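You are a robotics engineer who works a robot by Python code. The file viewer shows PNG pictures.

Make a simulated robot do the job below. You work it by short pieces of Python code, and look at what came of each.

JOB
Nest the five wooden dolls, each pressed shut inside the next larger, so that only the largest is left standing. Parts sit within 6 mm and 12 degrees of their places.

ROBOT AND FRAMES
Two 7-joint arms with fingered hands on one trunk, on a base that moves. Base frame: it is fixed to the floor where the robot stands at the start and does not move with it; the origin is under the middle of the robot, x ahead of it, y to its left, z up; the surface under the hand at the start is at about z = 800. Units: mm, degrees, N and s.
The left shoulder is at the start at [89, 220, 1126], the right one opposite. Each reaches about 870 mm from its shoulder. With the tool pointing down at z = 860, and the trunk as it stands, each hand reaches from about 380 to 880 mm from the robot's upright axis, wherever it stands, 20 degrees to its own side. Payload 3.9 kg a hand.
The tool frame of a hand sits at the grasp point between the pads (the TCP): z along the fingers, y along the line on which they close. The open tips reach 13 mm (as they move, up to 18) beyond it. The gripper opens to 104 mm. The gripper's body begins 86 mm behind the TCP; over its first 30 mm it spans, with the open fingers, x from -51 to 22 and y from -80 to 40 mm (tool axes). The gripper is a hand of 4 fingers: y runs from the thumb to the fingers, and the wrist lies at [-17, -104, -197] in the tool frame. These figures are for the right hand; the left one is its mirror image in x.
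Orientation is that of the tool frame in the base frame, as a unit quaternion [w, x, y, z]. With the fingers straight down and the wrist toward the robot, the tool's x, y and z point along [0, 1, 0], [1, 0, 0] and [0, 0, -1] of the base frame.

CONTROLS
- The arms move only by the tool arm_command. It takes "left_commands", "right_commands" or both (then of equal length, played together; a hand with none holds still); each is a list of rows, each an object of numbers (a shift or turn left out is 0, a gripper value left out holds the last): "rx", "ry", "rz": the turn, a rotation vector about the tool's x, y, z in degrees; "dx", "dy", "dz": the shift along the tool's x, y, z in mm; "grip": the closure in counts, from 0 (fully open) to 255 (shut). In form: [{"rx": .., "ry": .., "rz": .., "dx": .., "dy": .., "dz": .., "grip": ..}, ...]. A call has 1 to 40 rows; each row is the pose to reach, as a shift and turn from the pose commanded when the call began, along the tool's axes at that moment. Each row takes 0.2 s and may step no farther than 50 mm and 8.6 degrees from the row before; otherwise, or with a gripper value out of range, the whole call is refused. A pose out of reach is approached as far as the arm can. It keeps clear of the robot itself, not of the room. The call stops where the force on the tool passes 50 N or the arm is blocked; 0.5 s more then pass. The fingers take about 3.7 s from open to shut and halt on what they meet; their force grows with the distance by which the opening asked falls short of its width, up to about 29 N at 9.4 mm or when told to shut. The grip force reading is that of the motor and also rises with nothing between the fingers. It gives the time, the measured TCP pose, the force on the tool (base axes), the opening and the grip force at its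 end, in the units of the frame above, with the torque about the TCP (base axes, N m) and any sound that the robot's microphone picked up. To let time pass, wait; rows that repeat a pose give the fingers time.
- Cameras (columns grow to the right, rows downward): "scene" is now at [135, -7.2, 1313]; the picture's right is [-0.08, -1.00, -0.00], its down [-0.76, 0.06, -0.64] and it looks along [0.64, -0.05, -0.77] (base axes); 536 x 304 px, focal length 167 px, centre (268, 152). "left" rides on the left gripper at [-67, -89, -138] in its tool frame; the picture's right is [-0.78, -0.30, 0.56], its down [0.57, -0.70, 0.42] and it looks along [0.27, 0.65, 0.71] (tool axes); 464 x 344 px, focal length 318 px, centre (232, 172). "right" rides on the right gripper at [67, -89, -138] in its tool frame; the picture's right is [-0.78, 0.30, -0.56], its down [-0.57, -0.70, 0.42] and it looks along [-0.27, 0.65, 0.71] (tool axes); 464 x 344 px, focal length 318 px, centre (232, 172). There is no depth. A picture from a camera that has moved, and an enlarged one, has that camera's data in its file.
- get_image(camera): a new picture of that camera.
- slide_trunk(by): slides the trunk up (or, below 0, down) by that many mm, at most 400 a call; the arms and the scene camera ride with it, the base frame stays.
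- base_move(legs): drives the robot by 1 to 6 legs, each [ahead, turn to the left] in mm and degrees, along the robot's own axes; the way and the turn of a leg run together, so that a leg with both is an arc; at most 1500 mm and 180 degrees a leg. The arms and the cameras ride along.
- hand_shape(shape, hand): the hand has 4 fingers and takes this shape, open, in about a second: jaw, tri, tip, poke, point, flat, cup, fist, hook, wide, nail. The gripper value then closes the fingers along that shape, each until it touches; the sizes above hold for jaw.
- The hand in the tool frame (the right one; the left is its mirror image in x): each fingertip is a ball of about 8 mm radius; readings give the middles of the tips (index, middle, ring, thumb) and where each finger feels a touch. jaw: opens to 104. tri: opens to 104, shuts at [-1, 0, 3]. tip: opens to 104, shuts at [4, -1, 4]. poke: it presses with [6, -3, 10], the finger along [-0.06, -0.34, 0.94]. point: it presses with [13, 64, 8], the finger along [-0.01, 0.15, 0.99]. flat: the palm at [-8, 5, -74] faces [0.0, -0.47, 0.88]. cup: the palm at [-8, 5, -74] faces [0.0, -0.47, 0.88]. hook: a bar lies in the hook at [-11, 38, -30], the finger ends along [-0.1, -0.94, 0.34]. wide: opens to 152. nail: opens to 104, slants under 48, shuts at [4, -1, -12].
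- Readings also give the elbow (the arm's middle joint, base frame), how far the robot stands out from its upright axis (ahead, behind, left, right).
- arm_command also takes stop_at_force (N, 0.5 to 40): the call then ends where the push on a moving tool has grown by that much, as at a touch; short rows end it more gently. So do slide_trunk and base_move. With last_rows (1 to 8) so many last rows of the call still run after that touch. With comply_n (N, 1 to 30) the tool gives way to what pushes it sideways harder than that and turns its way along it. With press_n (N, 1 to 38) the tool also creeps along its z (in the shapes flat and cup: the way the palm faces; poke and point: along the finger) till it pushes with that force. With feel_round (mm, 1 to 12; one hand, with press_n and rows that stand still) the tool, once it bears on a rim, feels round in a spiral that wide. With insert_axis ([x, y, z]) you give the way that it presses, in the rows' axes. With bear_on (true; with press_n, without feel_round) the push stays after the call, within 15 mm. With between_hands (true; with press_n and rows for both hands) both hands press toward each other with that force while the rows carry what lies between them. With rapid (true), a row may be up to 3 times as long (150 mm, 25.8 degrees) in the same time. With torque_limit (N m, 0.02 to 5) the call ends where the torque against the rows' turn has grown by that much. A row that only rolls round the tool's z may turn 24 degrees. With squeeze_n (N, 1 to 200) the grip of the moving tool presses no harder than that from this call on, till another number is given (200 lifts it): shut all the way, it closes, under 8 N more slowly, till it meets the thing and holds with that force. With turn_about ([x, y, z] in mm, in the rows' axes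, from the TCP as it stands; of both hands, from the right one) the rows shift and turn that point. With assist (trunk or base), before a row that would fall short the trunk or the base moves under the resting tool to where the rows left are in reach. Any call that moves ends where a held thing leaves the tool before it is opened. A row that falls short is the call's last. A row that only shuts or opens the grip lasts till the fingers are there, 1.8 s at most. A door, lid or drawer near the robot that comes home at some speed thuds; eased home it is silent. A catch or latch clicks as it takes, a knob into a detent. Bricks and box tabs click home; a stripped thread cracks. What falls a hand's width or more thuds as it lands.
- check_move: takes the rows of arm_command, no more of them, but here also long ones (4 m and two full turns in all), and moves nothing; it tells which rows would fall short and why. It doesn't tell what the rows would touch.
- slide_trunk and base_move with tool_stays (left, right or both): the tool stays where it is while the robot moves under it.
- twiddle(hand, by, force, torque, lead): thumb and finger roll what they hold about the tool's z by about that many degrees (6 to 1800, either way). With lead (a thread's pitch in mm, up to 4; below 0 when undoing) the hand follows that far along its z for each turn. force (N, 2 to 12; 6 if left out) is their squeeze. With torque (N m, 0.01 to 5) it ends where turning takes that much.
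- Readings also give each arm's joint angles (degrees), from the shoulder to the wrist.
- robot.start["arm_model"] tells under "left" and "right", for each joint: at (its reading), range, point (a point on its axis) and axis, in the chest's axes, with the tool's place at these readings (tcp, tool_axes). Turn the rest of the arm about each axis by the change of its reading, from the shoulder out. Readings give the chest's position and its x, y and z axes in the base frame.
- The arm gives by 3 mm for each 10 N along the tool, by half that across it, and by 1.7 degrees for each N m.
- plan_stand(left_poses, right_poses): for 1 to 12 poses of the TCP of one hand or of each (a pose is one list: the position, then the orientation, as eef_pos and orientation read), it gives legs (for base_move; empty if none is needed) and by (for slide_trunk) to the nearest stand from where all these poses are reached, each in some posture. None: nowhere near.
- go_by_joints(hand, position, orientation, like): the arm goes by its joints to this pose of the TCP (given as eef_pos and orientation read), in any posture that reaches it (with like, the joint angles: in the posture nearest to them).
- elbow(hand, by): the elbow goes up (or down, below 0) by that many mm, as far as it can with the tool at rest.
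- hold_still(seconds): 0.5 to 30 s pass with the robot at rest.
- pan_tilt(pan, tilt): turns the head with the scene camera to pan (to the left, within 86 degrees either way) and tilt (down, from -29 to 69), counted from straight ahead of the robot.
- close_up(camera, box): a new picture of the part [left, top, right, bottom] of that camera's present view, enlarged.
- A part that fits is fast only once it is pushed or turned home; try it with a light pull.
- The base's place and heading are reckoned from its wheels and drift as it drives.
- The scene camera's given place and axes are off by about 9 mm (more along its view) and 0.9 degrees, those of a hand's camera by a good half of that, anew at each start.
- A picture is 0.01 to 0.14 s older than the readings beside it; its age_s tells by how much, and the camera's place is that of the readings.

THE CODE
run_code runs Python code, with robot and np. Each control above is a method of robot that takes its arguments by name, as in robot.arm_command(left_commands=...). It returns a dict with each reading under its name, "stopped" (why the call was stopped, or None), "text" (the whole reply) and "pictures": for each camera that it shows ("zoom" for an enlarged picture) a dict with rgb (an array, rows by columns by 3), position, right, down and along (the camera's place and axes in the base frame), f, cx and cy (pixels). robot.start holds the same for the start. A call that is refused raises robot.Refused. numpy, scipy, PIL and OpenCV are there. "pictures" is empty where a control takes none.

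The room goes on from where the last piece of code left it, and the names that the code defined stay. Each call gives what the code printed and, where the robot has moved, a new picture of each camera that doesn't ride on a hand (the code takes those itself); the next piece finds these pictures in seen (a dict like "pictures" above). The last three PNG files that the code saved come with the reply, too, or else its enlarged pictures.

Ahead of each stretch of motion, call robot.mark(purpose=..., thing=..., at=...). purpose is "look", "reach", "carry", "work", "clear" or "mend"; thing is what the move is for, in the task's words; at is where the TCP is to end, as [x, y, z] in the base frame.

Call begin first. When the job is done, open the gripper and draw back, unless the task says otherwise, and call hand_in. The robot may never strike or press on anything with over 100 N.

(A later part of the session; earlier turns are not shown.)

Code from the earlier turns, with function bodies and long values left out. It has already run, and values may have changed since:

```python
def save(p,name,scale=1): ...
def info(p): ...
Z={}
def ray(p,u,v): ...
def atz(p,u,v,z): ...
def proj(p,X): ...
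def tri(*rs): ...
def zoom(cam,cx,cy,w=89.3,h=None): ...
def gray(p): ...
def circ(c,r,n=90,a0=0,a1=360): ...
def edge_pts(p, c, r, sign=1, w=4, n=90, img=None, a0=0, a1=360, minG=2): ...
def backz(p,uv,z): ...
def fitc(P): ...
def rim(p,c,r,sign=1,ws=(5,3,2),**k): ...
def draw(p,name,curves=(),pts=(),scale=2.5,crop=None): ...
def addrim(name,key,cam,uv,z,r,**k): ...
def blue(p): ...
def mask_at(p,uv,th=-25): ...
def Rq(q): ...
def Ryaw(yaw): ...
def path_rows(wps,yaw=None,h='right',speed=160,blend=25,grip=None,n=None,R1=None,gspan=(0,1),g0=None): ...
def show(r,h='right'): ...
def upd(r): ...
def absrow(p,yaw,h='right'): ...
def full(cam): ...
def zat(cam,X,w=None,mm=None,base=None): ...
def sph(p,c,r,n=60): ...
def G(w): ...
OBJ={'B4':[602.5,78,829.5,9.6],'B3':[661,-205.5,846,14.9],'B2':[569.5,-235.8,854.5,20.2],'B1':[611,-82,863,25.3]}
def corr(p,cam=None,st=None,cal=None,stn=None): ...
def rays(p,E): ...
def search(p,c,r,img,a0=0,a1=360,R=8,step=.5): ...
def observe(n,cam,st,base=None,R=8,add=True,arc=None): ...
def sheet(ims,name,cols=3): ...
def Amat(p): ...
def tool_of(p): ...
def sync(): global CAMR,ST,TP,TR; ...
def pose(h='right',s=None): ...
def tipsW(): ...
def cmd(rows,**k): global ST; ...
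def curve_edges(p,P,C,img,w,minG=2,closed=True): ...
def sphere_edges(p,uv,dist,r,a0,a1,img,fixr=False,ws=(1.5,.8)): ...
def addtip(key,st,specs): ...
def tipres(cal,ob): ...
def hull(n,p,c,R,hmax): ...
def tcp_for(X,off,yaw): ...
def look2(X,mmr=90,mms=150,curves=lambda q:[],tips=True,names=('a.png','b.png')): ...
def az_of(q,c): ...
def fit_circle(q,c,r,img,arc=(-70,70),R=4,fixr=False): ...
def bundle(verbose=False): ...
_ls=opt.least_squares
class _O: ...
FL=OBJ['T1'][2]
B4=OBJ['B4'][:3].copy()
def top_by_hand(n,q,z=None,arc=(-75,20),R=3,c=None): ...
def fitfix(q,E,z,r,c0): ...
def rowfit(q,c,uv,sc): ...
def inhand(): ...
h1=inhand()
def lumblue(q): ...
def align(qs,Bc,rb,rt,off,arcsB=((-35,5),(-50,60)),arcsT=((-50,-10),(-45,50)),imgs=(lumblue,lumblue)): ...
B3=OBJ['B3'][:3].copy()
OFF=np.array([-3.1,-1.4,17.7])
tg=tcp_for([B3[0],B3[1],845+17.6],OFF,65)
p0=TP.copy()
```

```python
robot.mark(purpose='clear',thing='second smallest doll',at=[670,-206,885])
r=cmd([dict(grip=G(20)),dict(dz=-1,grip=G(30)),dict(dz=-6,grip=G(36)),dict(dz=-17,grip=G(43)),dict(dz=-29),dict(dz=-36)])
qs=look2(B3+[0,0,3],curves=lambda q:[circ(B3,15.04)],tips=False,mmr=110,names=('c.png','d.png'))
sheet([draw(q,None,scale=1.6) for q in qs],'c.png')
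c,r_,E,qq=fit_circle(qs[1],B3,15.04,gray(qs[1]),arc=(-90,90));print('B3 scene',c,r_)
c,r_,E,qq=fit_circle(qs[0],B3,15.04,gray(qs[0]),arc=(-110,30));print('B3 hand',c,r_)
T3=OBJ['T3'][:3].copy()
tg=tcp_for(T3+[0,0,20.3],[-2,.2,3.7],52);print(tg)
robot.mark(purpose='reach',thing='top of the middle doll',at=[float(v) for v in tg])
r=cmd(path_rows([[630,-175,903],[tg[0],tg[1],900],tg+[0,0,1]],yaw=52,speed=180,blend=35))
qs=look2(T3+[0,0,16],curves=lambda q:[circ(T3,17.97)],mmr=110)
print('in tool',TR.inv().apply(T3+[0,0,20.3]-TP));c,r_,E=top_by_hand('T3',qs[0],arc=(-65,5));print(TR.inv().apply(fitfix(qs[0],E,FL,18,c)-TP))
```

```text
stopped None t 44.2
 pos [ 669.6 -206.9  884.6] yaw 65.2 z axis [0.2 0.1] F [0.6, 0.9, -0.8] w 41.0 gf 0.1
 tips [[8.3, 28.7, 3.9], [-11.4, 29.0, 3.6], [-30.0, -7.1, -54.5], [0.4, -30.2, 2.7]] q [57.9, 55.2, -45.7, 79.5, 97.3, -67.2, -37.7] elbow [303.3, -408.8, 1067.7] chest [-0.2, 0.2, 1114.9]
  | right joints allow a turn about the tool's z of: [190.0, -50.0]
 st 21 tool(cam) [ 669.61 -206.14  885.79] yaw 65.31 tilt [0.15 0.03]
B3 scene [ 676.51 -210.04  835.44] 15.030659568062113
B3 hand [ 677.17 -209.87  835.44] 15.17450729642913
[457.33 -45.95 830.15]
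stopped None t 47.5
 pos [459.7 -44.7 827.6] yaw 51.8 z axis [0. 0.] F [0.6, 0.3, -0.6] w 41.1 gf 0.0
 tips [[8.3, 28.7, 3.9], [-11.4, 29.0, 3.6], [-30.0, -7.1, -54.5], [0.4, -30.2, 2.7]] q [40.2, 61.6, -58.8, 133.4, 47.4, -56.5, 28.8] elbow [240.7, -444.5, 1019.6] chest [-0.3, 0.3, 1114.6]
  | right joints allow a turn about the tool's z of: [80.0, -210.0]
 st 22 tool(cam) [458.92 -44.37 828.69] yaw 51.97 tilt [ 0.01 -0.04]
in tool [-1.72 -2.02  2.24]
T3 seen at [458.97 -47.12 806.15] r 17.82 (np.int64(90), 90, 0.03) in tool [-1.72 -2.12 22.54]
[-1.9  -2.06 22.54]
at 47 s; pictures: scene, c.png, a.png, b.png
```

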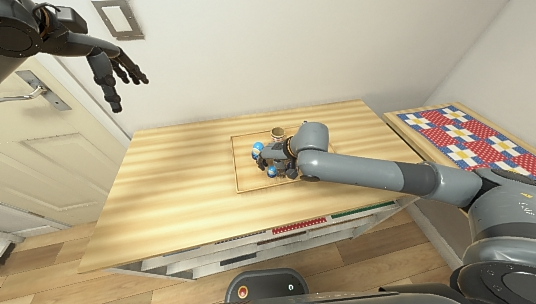

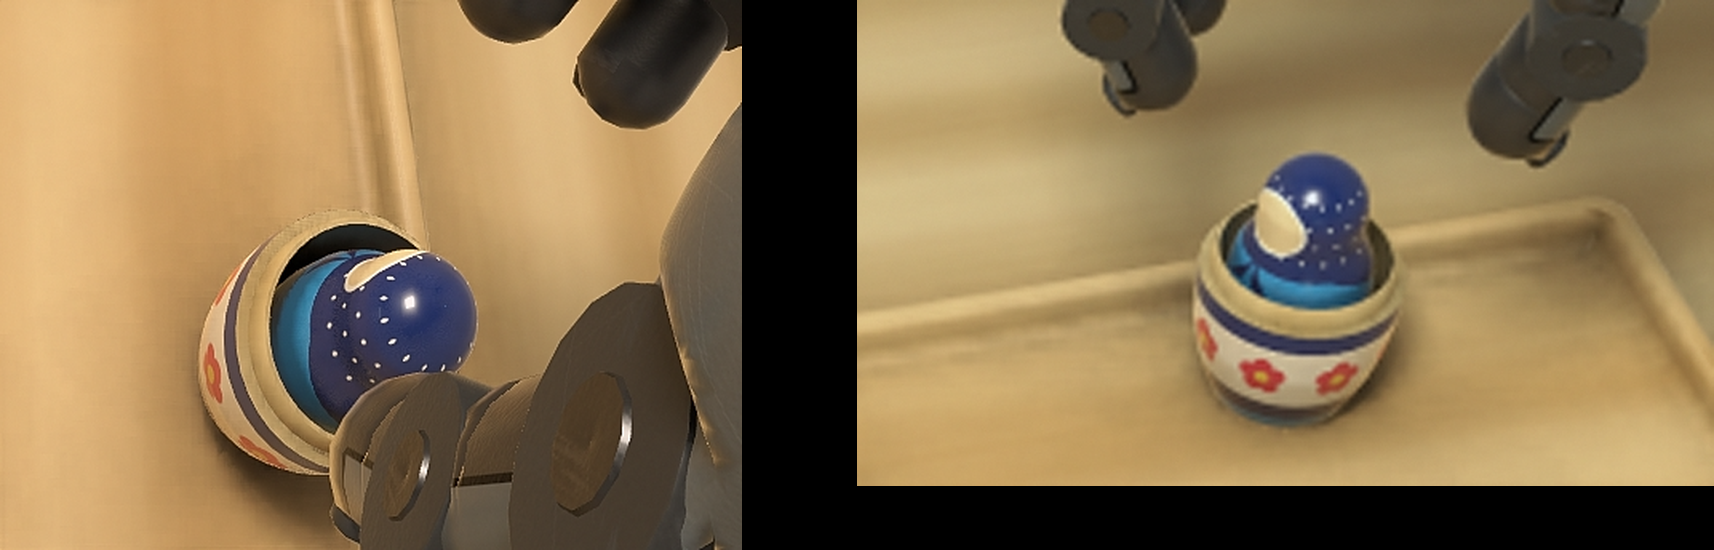

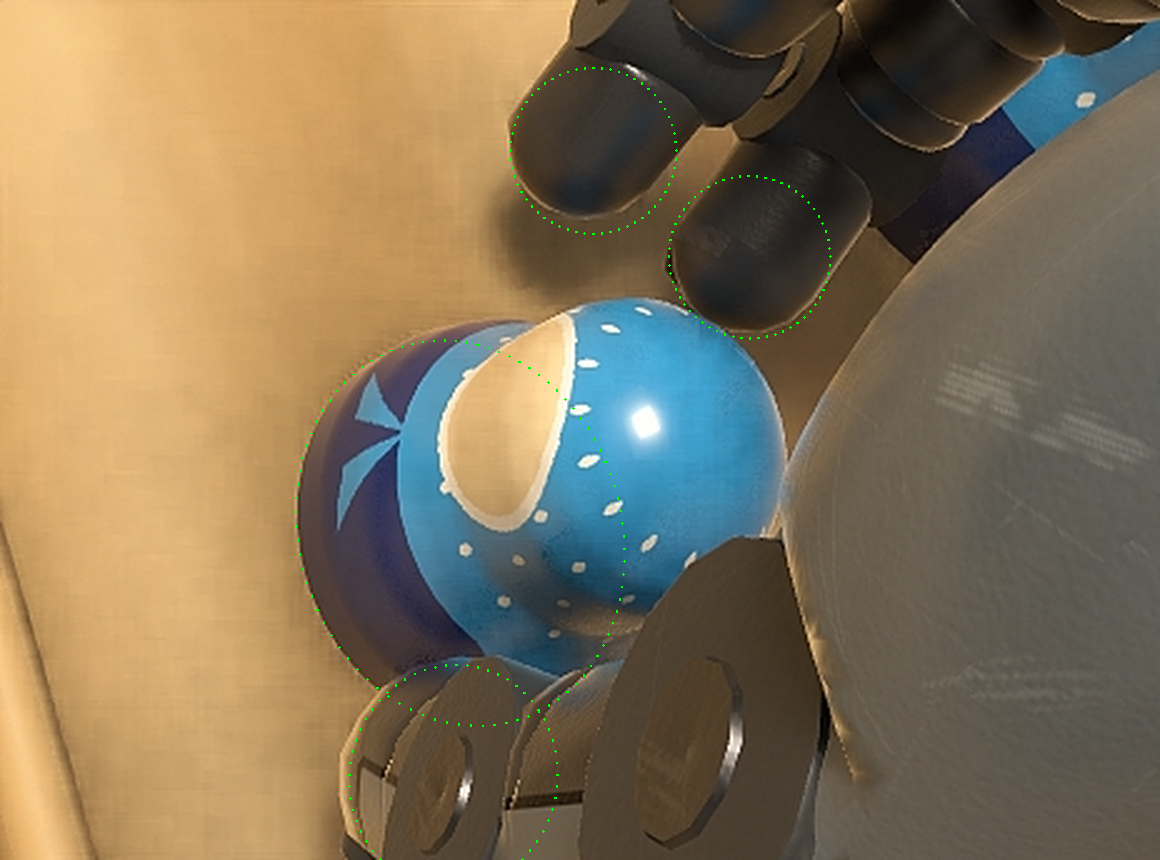

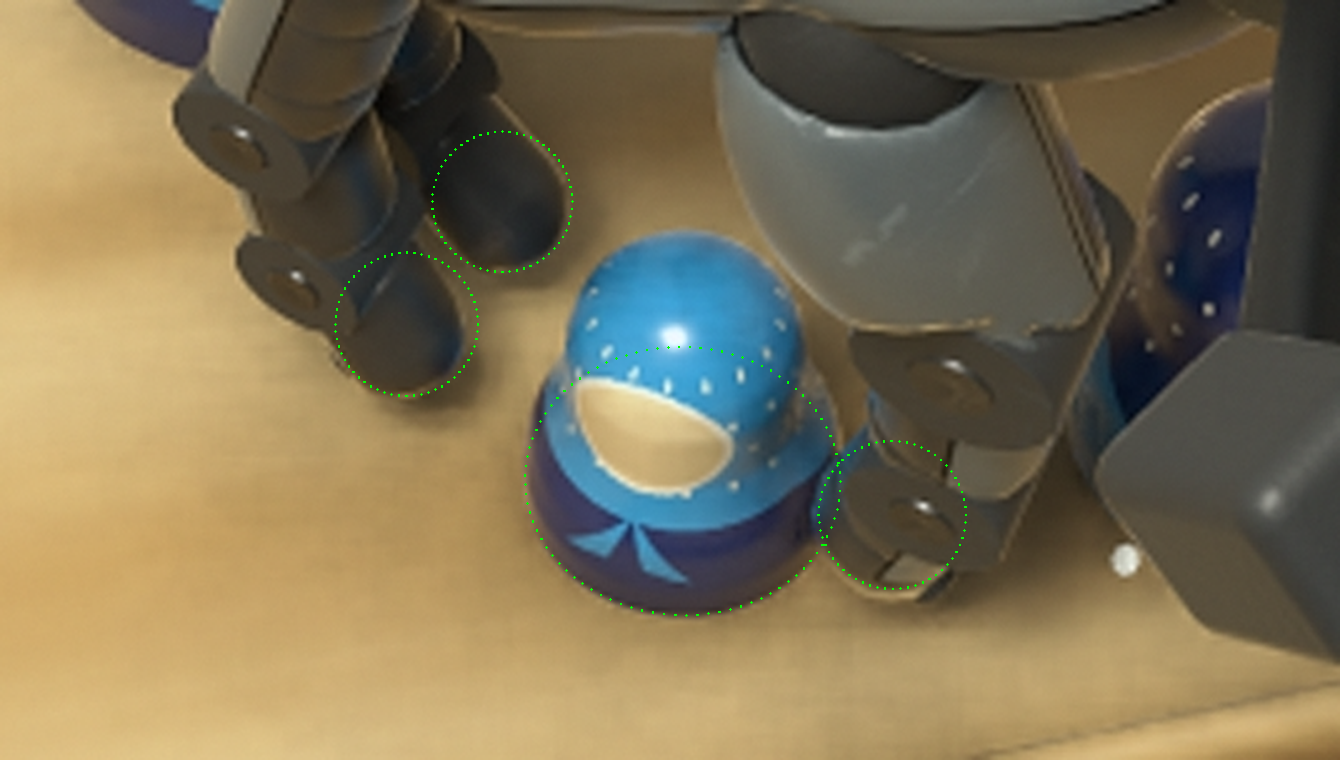

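```python
B3=np.array([676.6,-210.0,835.44])
d=dict(dx=.2,dy=-1.7,dz=-2.0)
r=cmd([dict(d,grip=G(37)),dict(d,grip=G(33)),dict(d,grip=255)],squeeze_n=4.5)
qs=look2(T3+[0,0,16],curves=lambda q:[circ(T3,17.97)],mmr=110)
c,r_,E=top_by_hand('T3',qs[0],arc=(-60,0),c=T3);OFF=TR.inv().apply(fitfix(qs[0],E,FL,18,c)-TP);print(OFF)
h0=inhand()
```

```text
stopped None t 49.9
 pos [459.3 -45.6 830.1] yaw 51.8 z axis [0. 0.] F [-0.2, -0.7, 0.1] w 19.9 gf 3.1
 tips [[8.0, 14.6, 3.9], [-10.5, 18.4, 4.0], [-29.6, -7.0, -57.8], [0.0, -20.5, 3.1]] q [41.2, 62.7, -59.4, 134.1, 48.0, -56.0, 29.4] elbow [241.6, -450.8, 1024.8] chest [0.9, 0.0, 1114.5]
  | left_mean force: [0.12, 0.11, 0.05]
  | right_mean force: [0.1, -0.13, 0.05]
  | right_touch: [[5.2, 10.2, 4.3], [-6.2, 11.8, 3.8], -, [-0.6, -13.3, 3.0]]
  | right joints allow a turn about the tool's z of: [80.0, -210.0]
 st 23 tool(cam) [457.99 -45.49 830.67] yaw 52.04 tilt [0.05 0.14]
T3 seen at [459.34 -47.87 806.15] r 18.08 (np.int64(90), 90, 0.02) in tool [-2.55 -1.11 24.52]
[-2.47 -1.14 24.51]
at 50 s; pictures: scene, a.png, b.png
```

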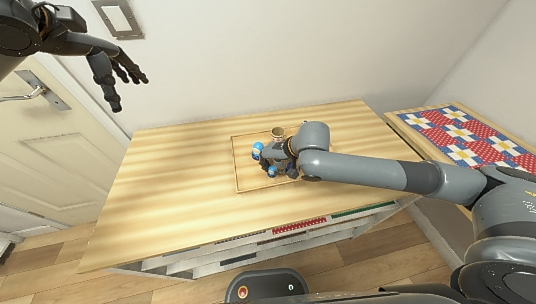

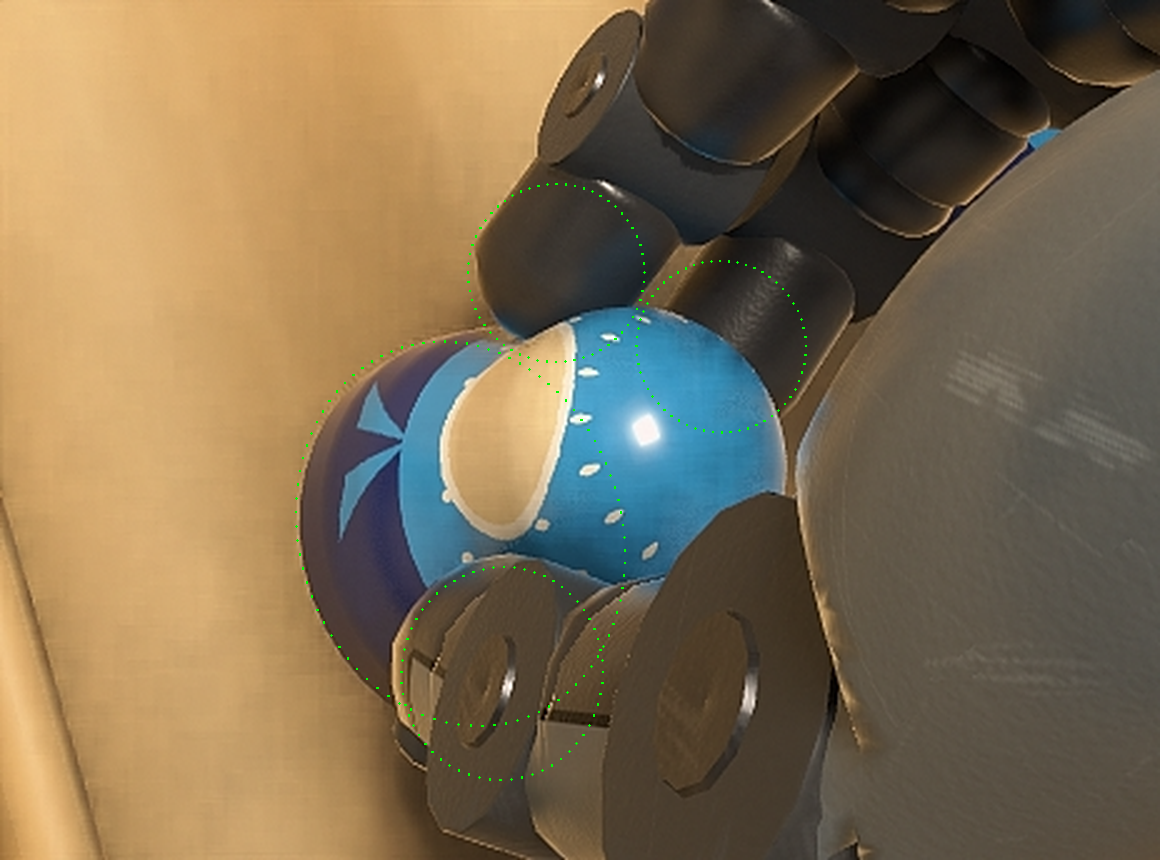

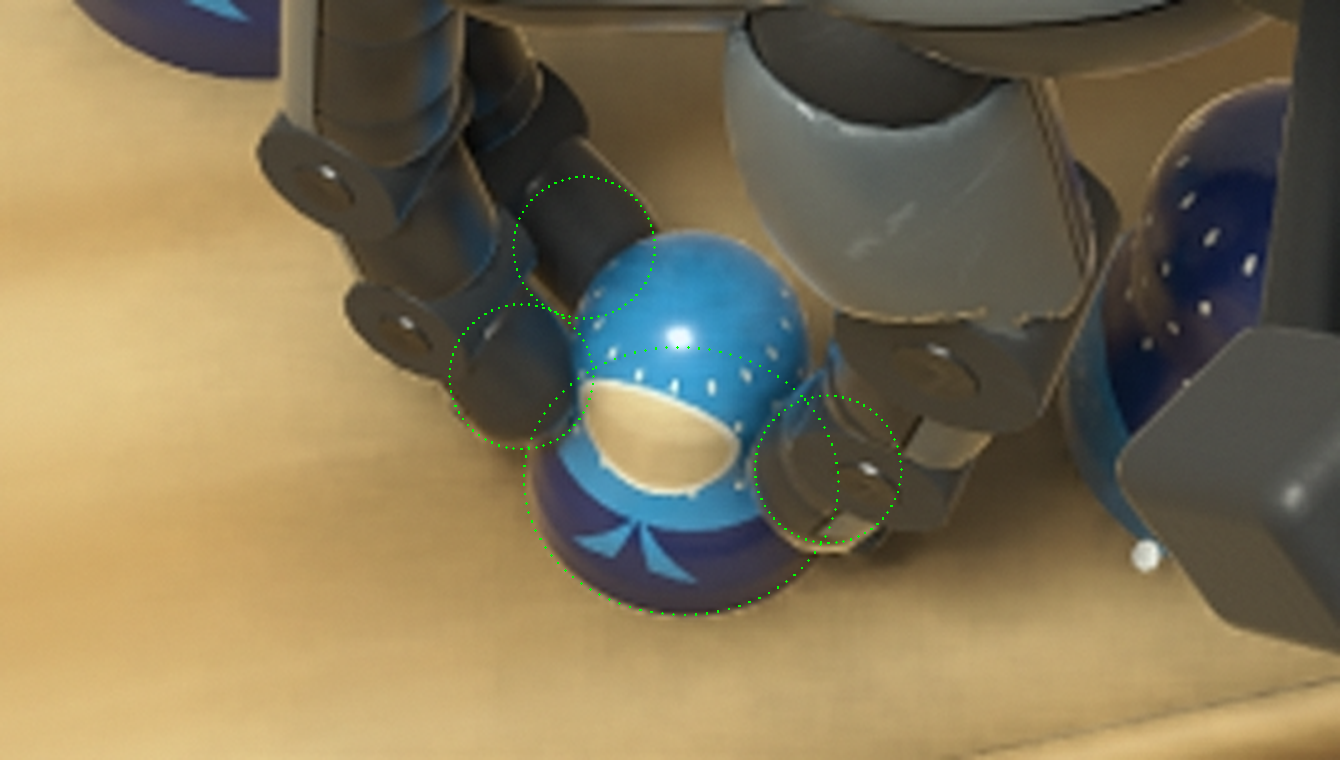

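```python
tg=tcp_for([B3[0],B3[1],846.5],OFF,65);print(tg)
robot.mark(purpose='carry',thing='top of the middle doll',at=[float(tg[0]),float(tg[1]),856.0])
r=cmd(path_rows([[TP[0],TP[1],915],[tg[0],tg[1],922],tg],yaw=65,speed=150,blend=32))
qs=look2(B3+[0,0,12],curves=lambda q:[circ(B3,15.04),circ(TP+TR.apply(OFF),18)],tips=False,mmr=110,names=('c.png','b.png'))
lum=lambda q:np.asarray(q['rgb']).astype(float)[...,0]
```

```text
[ 674.84 -207.92  871.01]
stopped None t 54.2
 pos [ 674.8 -209.4  872.2] yaw 64.3 z axis [ 0.2 -0.1] F [-0.7, 0.1, 0.9] w 18.1 gf 3.7
 tips [[8.0, 14.6, 3.9], [-11.2, 17.1, 3.8], [-30.5, -6.7, -61.5], [0.0, -20.5, 3.1]] q [57.2, 54.3, -46.0, 77.8, 96.6, -66.1, -38.6] elbow [305.0, -403.2, 1061.1] chest [-0.3, -1.0, 1115.0]
  | right_touch: [[5.5, 10.3, 5.3], [-8.0, 11.9, 3.6], -, [-1.6, -12.8, 3.5]]
  | right joints allow a turn about the tool's z of: [190.0, -40.0]
 st 24 tool(cam) [ 673.09 -209.64  871.5 ] yaw 64.45 tilt [ 0.32 -0.06]
at 54 s; pictures: scene, c.png, b.png
```

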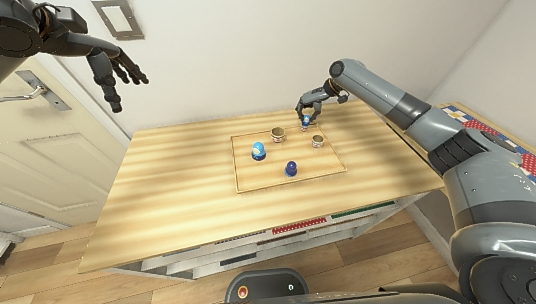

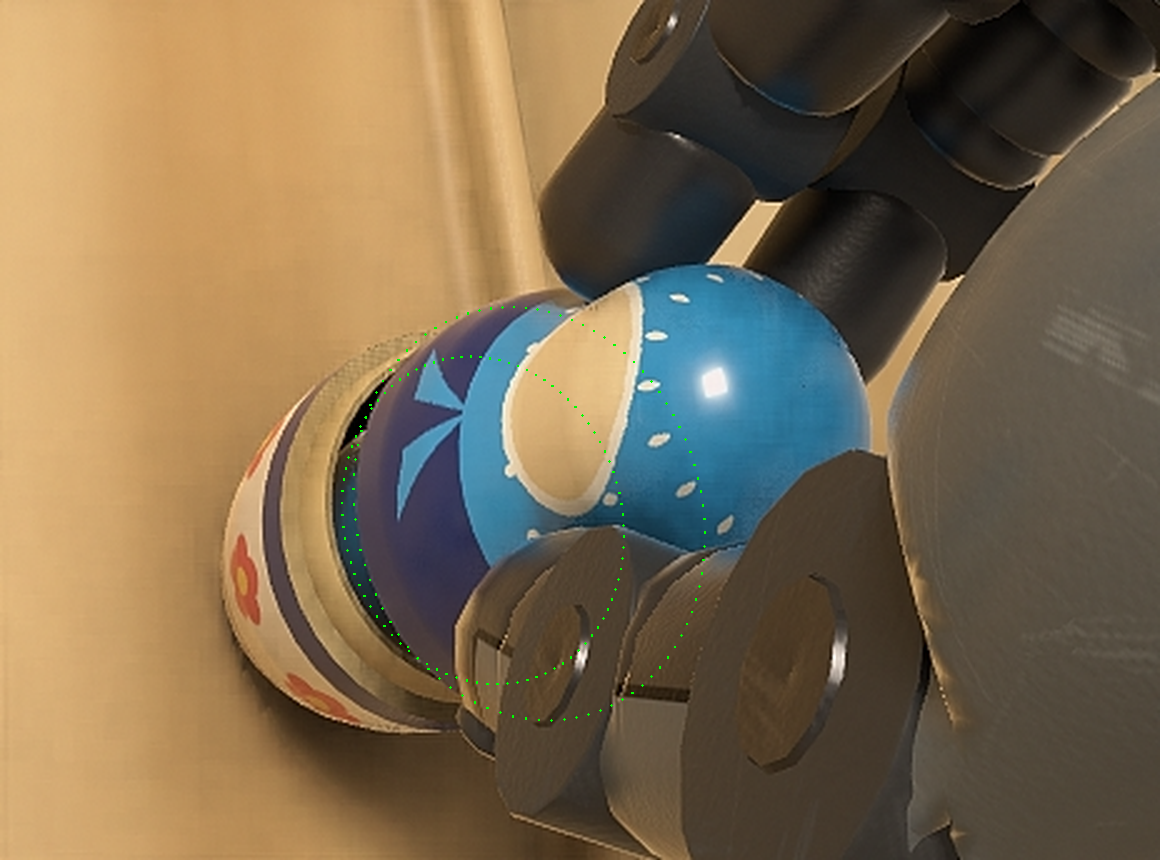

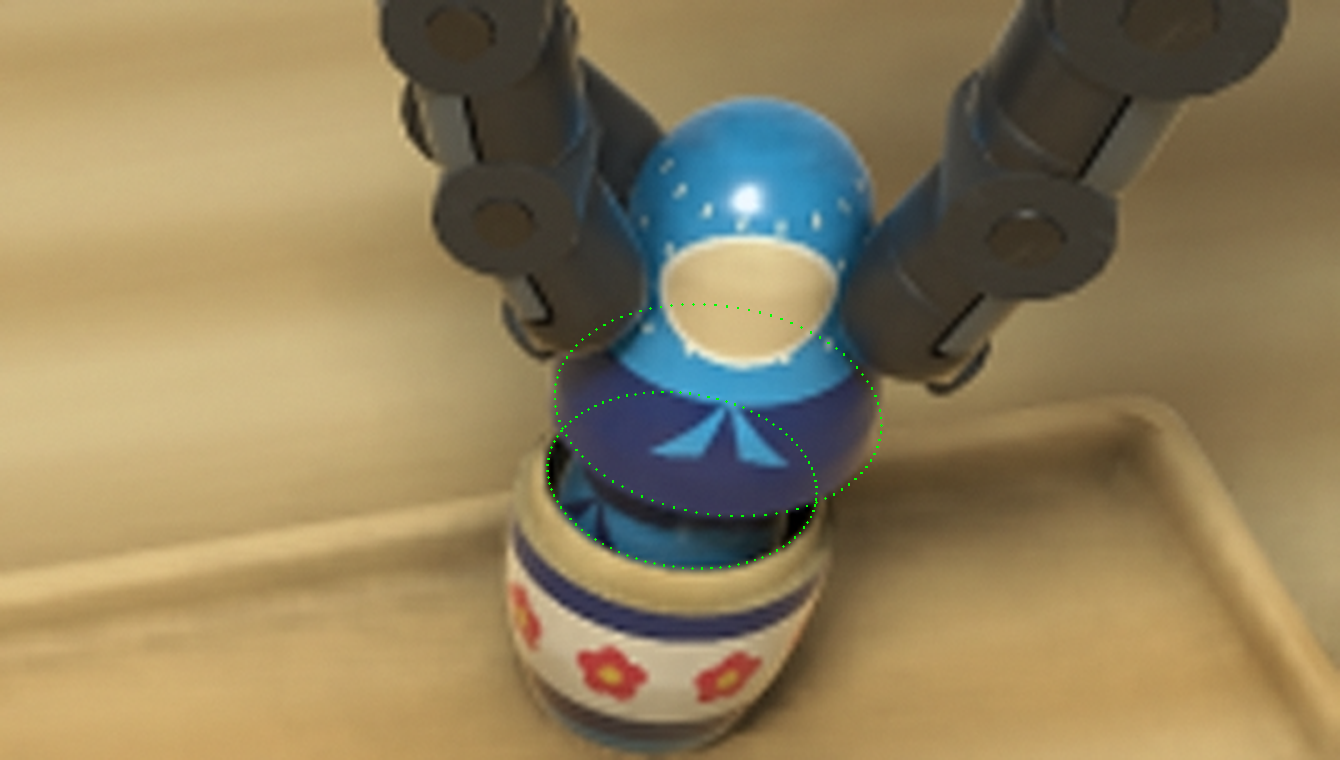

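```python
def bottom_seen(q,Bc,rb,arc):
    c,r_,E,qq=fit_circle(q,np.array(Bc),rb,gray(q),arc=arc,R=2.5);cb=fitfix(q,E,Bc[2],rb,Bc);print(q['cam'],'bottom',cb,'r %.1f'%r_,qq,'move',cb-(TP+TR.apply(OFF)));return cb-(TP+TR.apply(OFF))
m1=bottom_seen(qs[0],B3,15.04,(-50,35));m2=bottom_seen(qs[1],B3,15.04,(-70,70))
m=.6*m1+.4*m2;print(m)
assert np.hypot(m[0]-1.1,m[1]-1.7)<1
p0=TP.copy()
r=cmd(path_rows([p0+[m[0],m[1],-4],p0+[m[0],m[1],m[2]-4.2]],speed=16,blend=3),stop_at_force=3)
qs=look2(B3+[0,0,3],tips=False,mms=110,mmr=110)
```

```text
right bottom [ 675.6  -209.74  835.44] r 15.1 (np.int64(88), 90, 0.03) move [  0.63   2.02 -11.56]
scene bottom [ 676.1  -209.66  835.44] r 15.0 (np.int64(90), 90, 0.08) move [  1.14   2.09 -11.56]
[  0.83   2.05 -11.56]
stopped stopped in row 8 (right hand): the force on the tool changed by as much as was asked; the commanded pose now lies on the row's line, as far along as the tool got t 56.3
 pos [ 674.9 -205.7  861.1] yaw 64.5 z axis [ 0.2 -0.1] F [0.1, -0.3, 1.3] w 18.9 gf 4.3
 tips [[8.0, 14.6, 3.9], [-11.2, 17.1, 3.8], [-30.5, -6.7, -61.5], [0.0, -20.5, 3.1]] q [56.7, 53.2, -46.3, 77.1, 95.9, -65.3, -39.0] elbow [303.4, -402.5, 1054.8] chest [-0.5, -0.9, 1115.0]
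  | right_touch: [[4.8, 10.0, 3.4], [-7.7, 11.7, 3.7], -, [0.6, -12.8, 3.8]]
  | right joints allow a turn about the tool's z of: [180.0, -40.0]
  | stopped in row 8 (right hand): the force on the tool changed by as much as was asked; the commanded pose now lies on the row's line, as far along as the tool got
 st 25 tool(cam) [ 675.37 -207.36  860.38] yaw 64.59 tilt [ 0.36 -0.04]
at 56 s; pictures: scene, a.png, b.png
```

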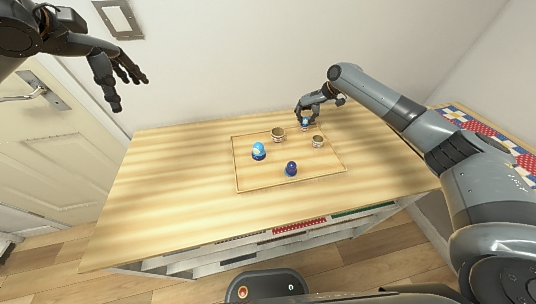

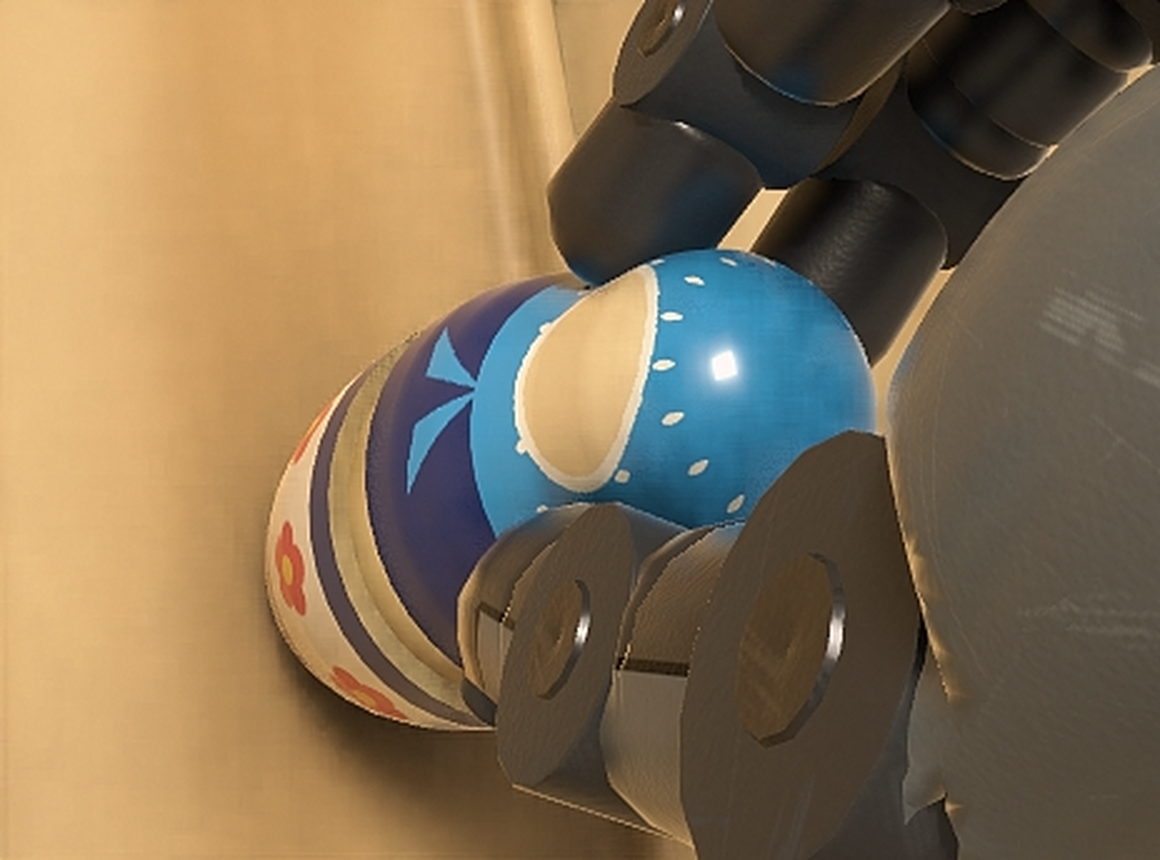

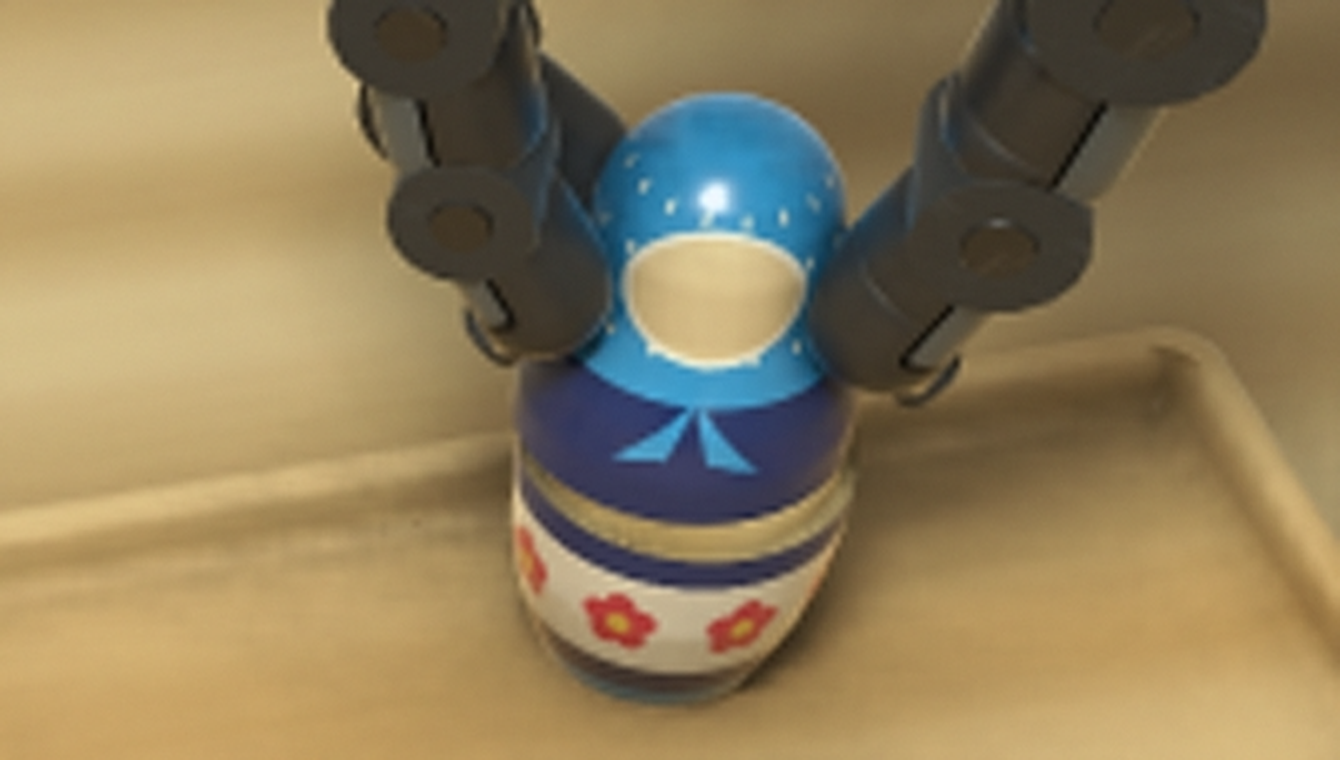

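```python
red=lambda q:np.asarray(q['rgb']).astype(float)[...,0]
# seam height of the bottom from the last view
for key,cam in (('right24','right'),('scene24','scene')):
    q=corr(Z[key],cam,24)
    c,r_,E,qq=fit_circle(q,B3,15.04,gray(q),arc=(-50,35),R=2.5);cb=fitfix(q,E,B3[2],15.04,B3)
    c,r_,E,qq=fit_circle(q,cb-[0,0,4.4],18,-red(q),arc=(-55,55),R=1)
    s=_ls(lambda x:np.linalg.norm(backz(q,E,x[0])[:,:2]-cb[:2],axis=1)-18,[831]);print(cam,'seam z',s.x,fitfix(q,E,s.x[0],18,cb)-cb)
def seamfit(qs,Bc,R,zs,zt,arcs=((-55,25),(-60,60)),img=red):
    ims=[];out=[]
    for q,arc in zip(qs,arcs):
        c,r1,E,qq=fit_circle(q,np.r_[Bc[:2],zs],R,-img(q),arc=arc,R=1.5);cb=fitfix(q,E,zs,R,Bc)
        t=TP+TR.apply(OFF);t[2]=zt
        c,r2,E2,qq=fit_circle(q,t,R,img(q),arc=arc,R=1.5);ct=fitfix(q,E2,zt,R,t)
        print(q['cam'],'bottom',cb,'top',ct,'move',cb-ct,'r %.1f %.1f'%(r1,r2),'top in tool',TR.inv().apply(ct-TP));out.append(cb-ct)
        ims.append(draw(q,None,pts=[E,E2],curves=[circ(cb,R),circ(ct,R)],scale=1.7))
    sheet(ims,'e.png');return out
mv=seamfit(qs,B3,18,831.1,835.5)
```

```text
right seam z [831.03] [ 0.01  0.   -4.41]
scene seam z [831.5] [ 0.04  0.1  -3.94]
right bottom [ 676.1 -210.6  831.1] top [ 677.39 -209.41  835.5 ] move [-1.3  -1.19 -4.4 ] r 18.1 18.1 top in tool [-2.57 -1.04 24.89]
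scene bottom [ 676.29 -209.66  831.1 ] top [ 677.36 -208.23  835.5 ] move [-1.07 -1.43 -4.4 ] r 18.2 18.0 top in tool [-2.02  0.02 24.89]
at 56 s; pictures: e.png
```

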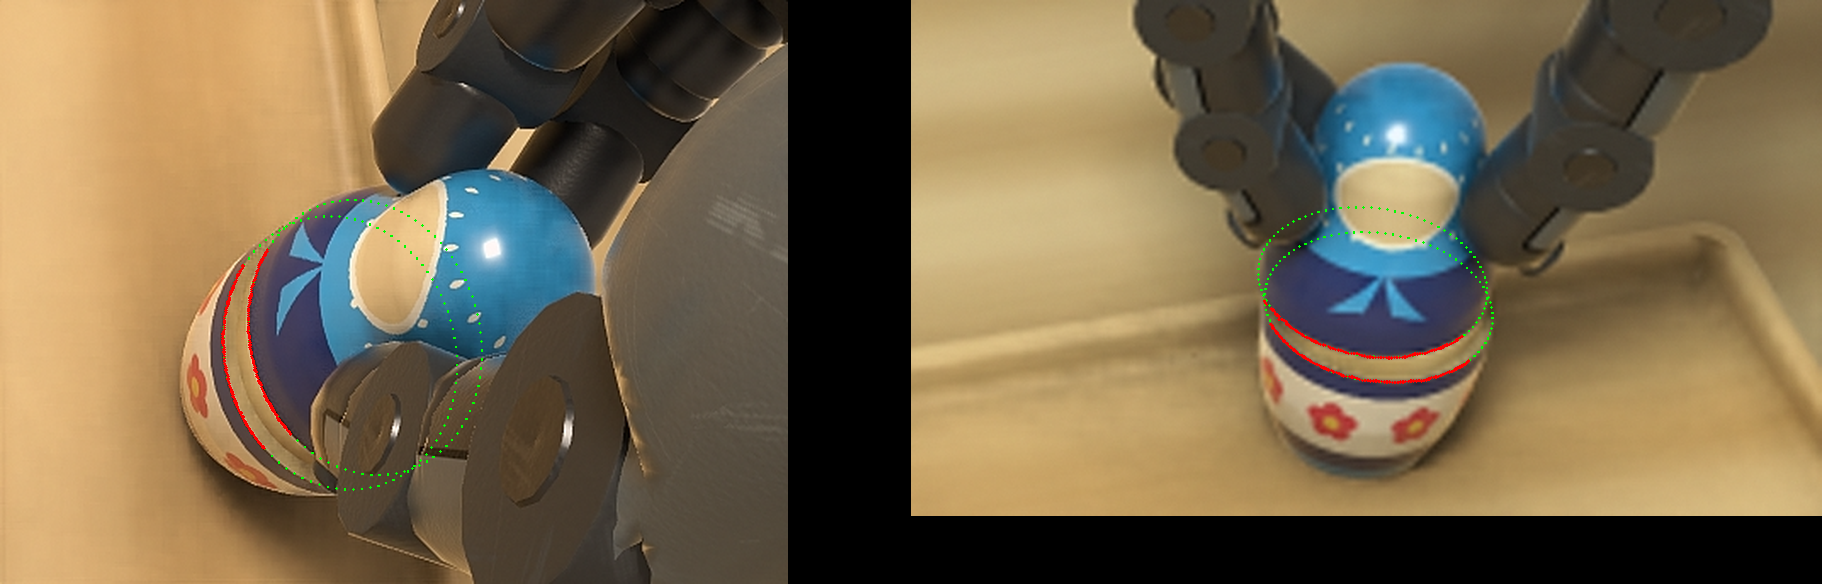

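```python
def wrow(d,**k):
    v=TR.inv().apply(np.array(d,float));return dict(dx=float(v[0]),dy=float(v[1]),dz=float(v[2]),**k)
r=cmd([wrow([0,0,2]),wrow([-1.2,-1.3,2.2]),wrow([-1.2,-1.3,1]),wrow([-1.2,-1.3,-1]),wrow([-1.2,-1.3,-3]),wrow([-1.2,-1.3,-4])],stop_at_force=3)
qs=look2(B3+[0,0,3],tips=False,mms=110,mmr=110)
```

```text
stopped None t 57.8
 pos [ 674.3 -208.2  858.4] yaw 64.7 z axis [0.1 0.1] F [-0.2, -0.7, 1.7] w 18.1 gf 3.6
 tips [[8.3, 14.2, 4.9], [-11.2, 17.1, 3.8], [-30.8, -4.9, -59.7], [0.0, -20.5, 3.1]] q [56.4, 53.2, -46.1, 76.9, 96.1, -65.5, -39.6] elbow [306.1, -403.2, 1049.6] chest [-0.6, -0.8, 1115.0]
  | right_touch: [[5.3, 9.5, 4.9], [-7.3, 12.3, 4.1], -, [0.5, -13.5, 2.8]]
  | right joints allow a turn about the tool's z of: [180.0, -40.0]
 st 26 tool(cam) [ 672.87 -207.95  858.77] yaw 64.89 tilt [0.14 0.04]
at 58 s; pictures: scene, a.png, b.png
```

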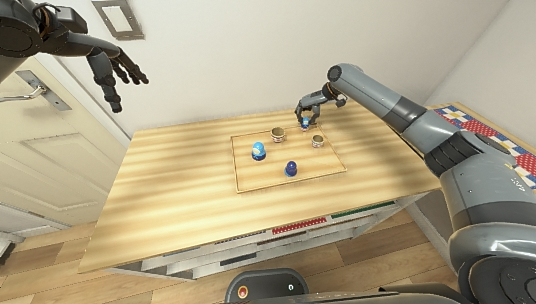

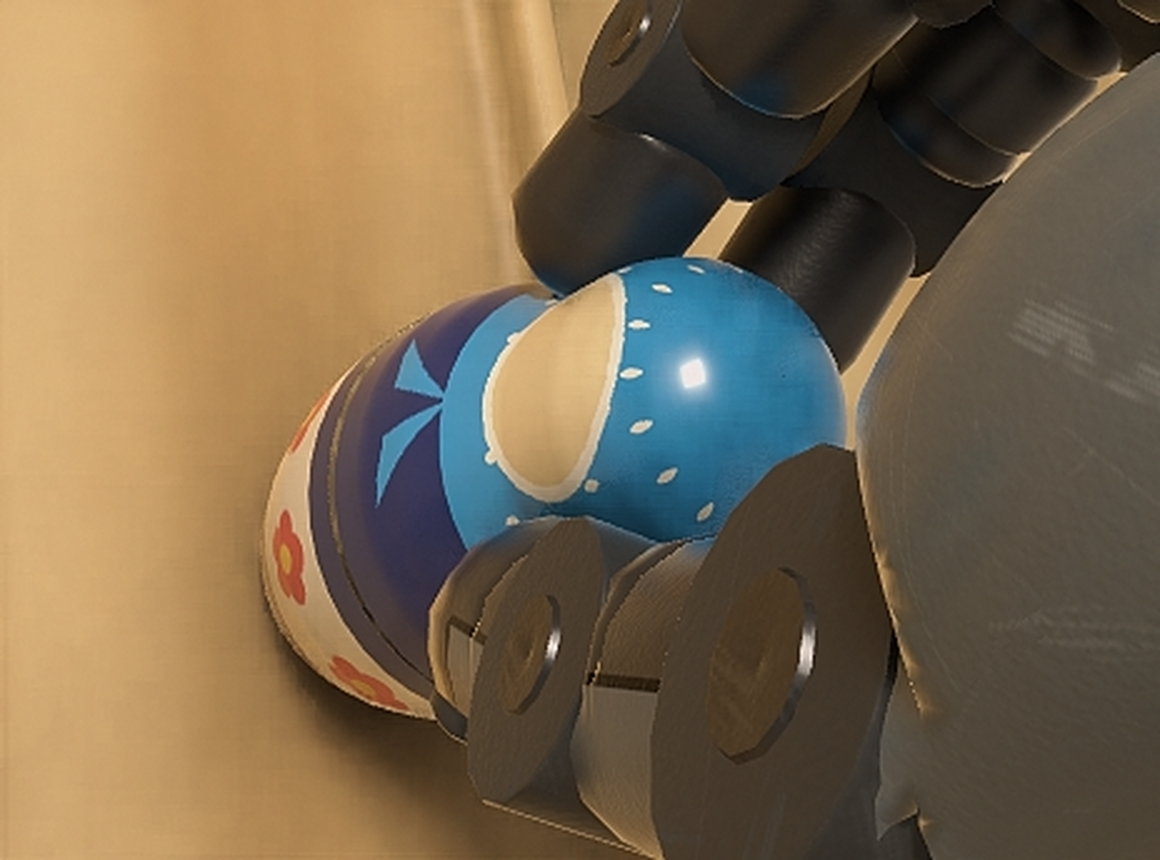

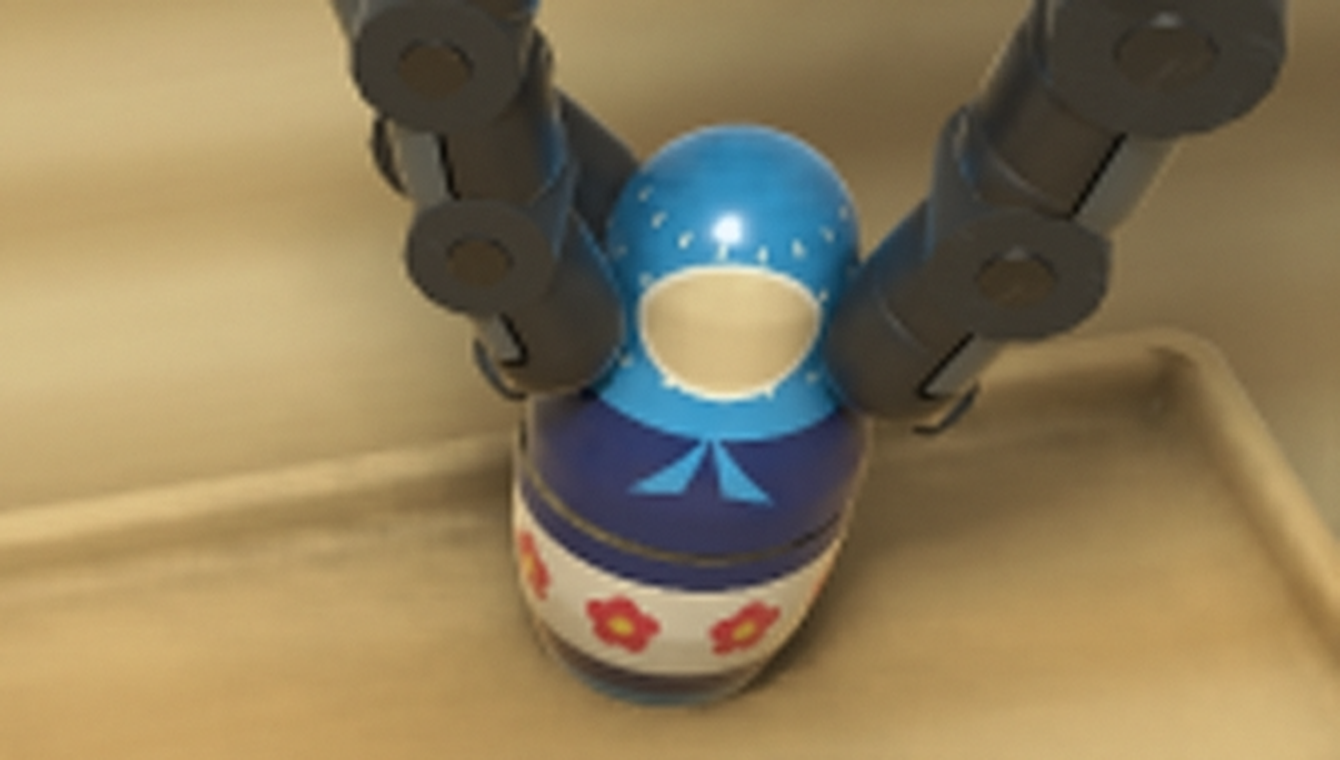

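```python
robot.mark(purpose='work',thing='middle doll',at=[674,-208,855])
r=cmd([dict(dz=1.5,grip=255)]+[dict(dz=z) for z in (3.5,5.5,7.5,9.5,11,12)],squeeze_n=11,stop_at_force=20)
qs=look2(B3+[0,0,3],tips=False,mms=110,mmr=110)
```

```text
stopped None t 59.4
 pos [ 673.6 -207.   855.2] yaw 64.7 z axis [0.6 0.2] F [-1.3, -1.2, 15.8] w 18.5 gf 11.6
 tips [[8.0, 13.8, 4.4], [-10.1, 17.0, 2.8], [-29.9, -4.3, -63.7], [-1.3, -19.1, 3.4]] q [55.8, 52.9, -46.0, 76.7, 95.8, -64.8, -40.2] elbow [301.7, -402.7, 1050.1] chest [-2.5, 1.4, 1115.5]
  | right_touch: [[5.3, 9.4, 5.4], [-7.0, 13.5, 8.9], -, [-1.2, -14.4, 4.1]]
  | right joints allow a turn about the tool's z of: [180.0, -40.0]
  | heard: snap
 st 27 tool(cam) [ 671.35 -207.47  854.68] yaw 64.84 tilt [0.69 0.19]
at 59 s; pictures: scene, a.png, b.png
```

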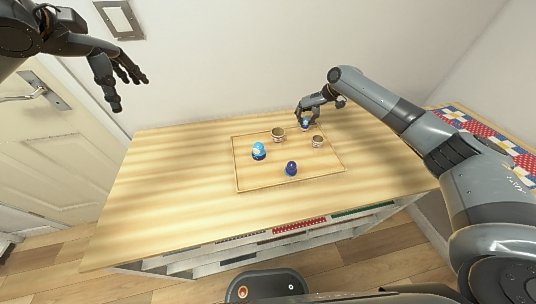

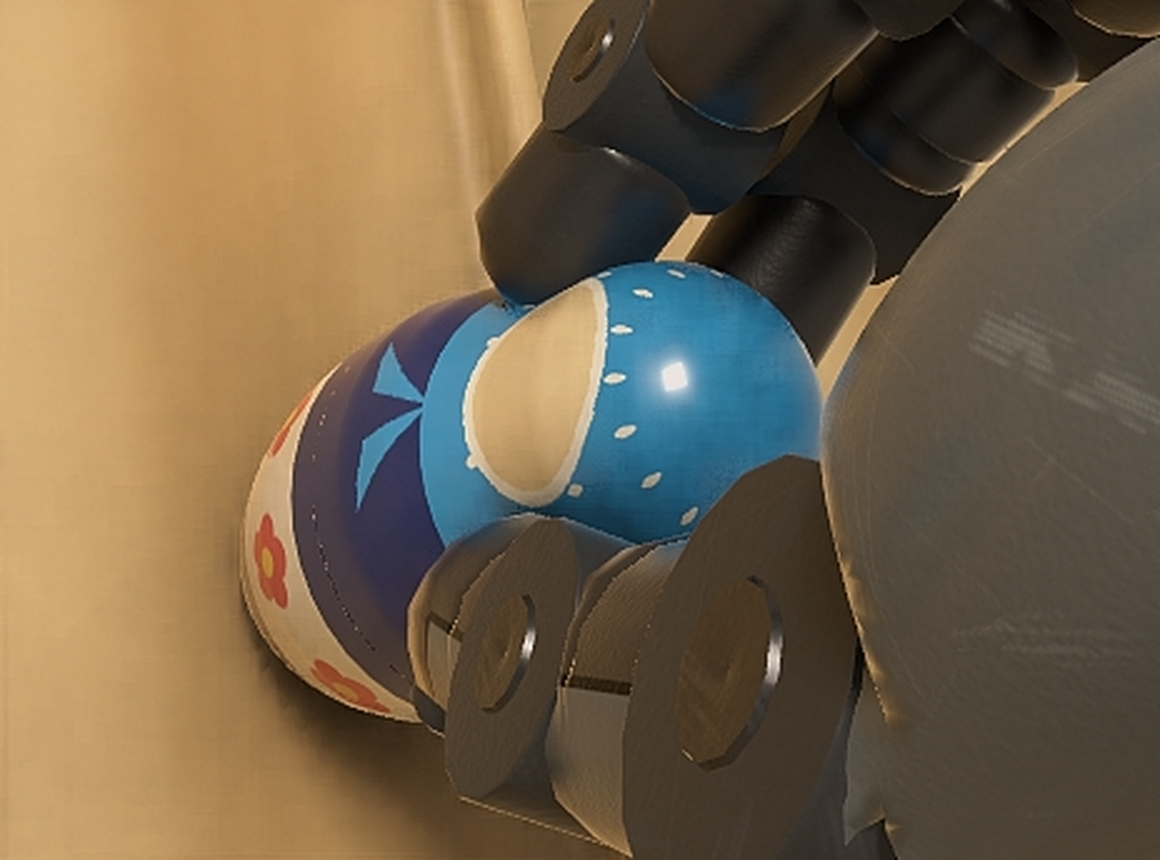

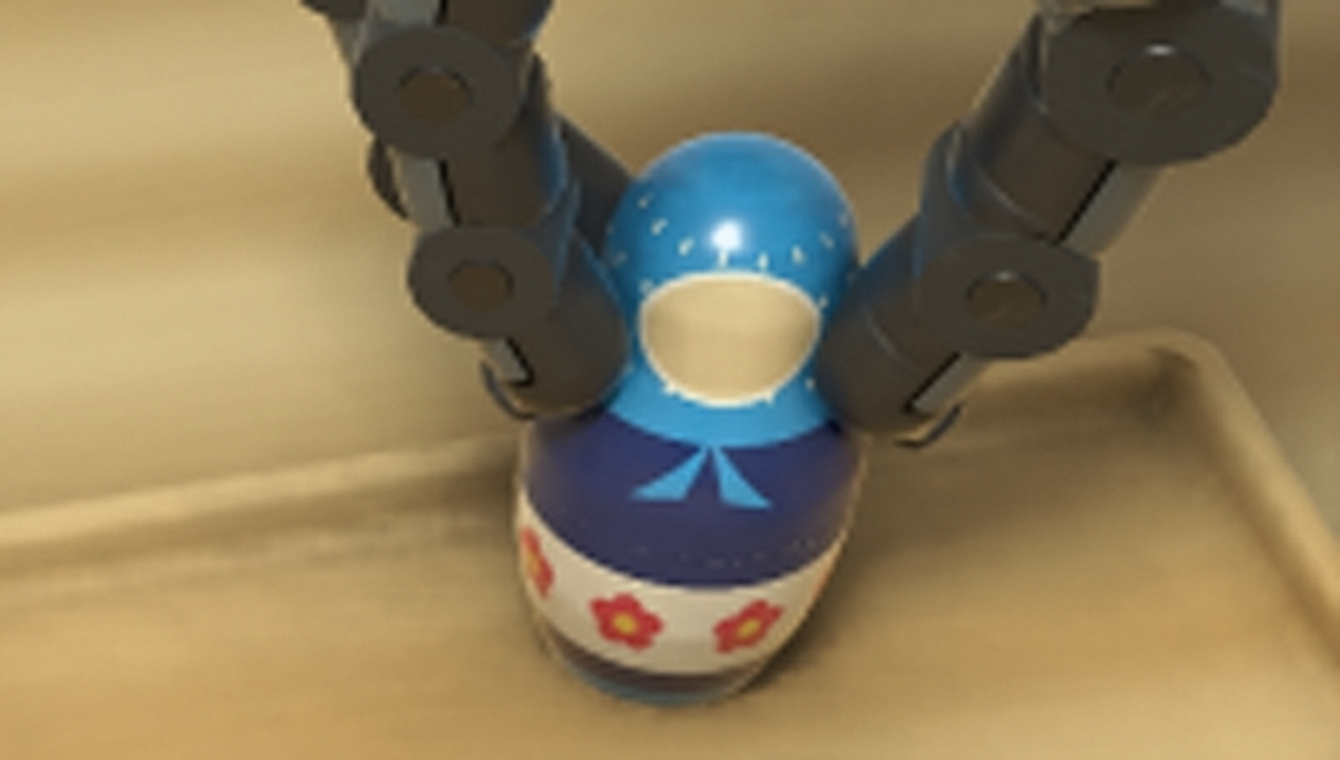

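```python
r=cmd([dict(dz=-8,grip=255),dict(dz=-13),dict(dz=-18),dict(dz=-21)],squeeze_n=4.5)
qs=look2(B3+[0,0,8],tips=False,mms=110,mmr=110,curves=lambda q:[circ(TP+TR.apply(OFF),18)])
sheet([draw(h,None,scale=1.7) for h in (h0,inhand())],'c.png')
```

```text
stopped None t 60.6
 pos [ 673.8 -208.2  864.3] yaw 64.7 z axis [0. 0.] F [0.3, -0.6, 0.2] w 20.3 gf 3.7
 tips [[7.7, 14.2, 4.0], [-10.3, 17.0, 3.9], [-30.8, -5.1, -60.7], [0.0, -20.7, 2.6]] q [56.6, 53.4, -45.5, 77.3, 96.0, -66.3, -39.0] elbow [304.0, -402.1, 1058.1] chest [0.3, -0.1, 1113.3]
  | right_touch: [[5.0, 9.9, 4.2], [-7.5, 12.4, 4.0], -, [0.0, -13.1, 3.5]]
  | right joints allow a turn about the tool's z of: [190.0, -40.0]
 st 28 tool(cam) [ 672.35 -207.82  864.91] yaw 64.82 tilt [ 0.02 -0.02]
at 61 s; pictures: scene, a.png, b.png, c.png
```

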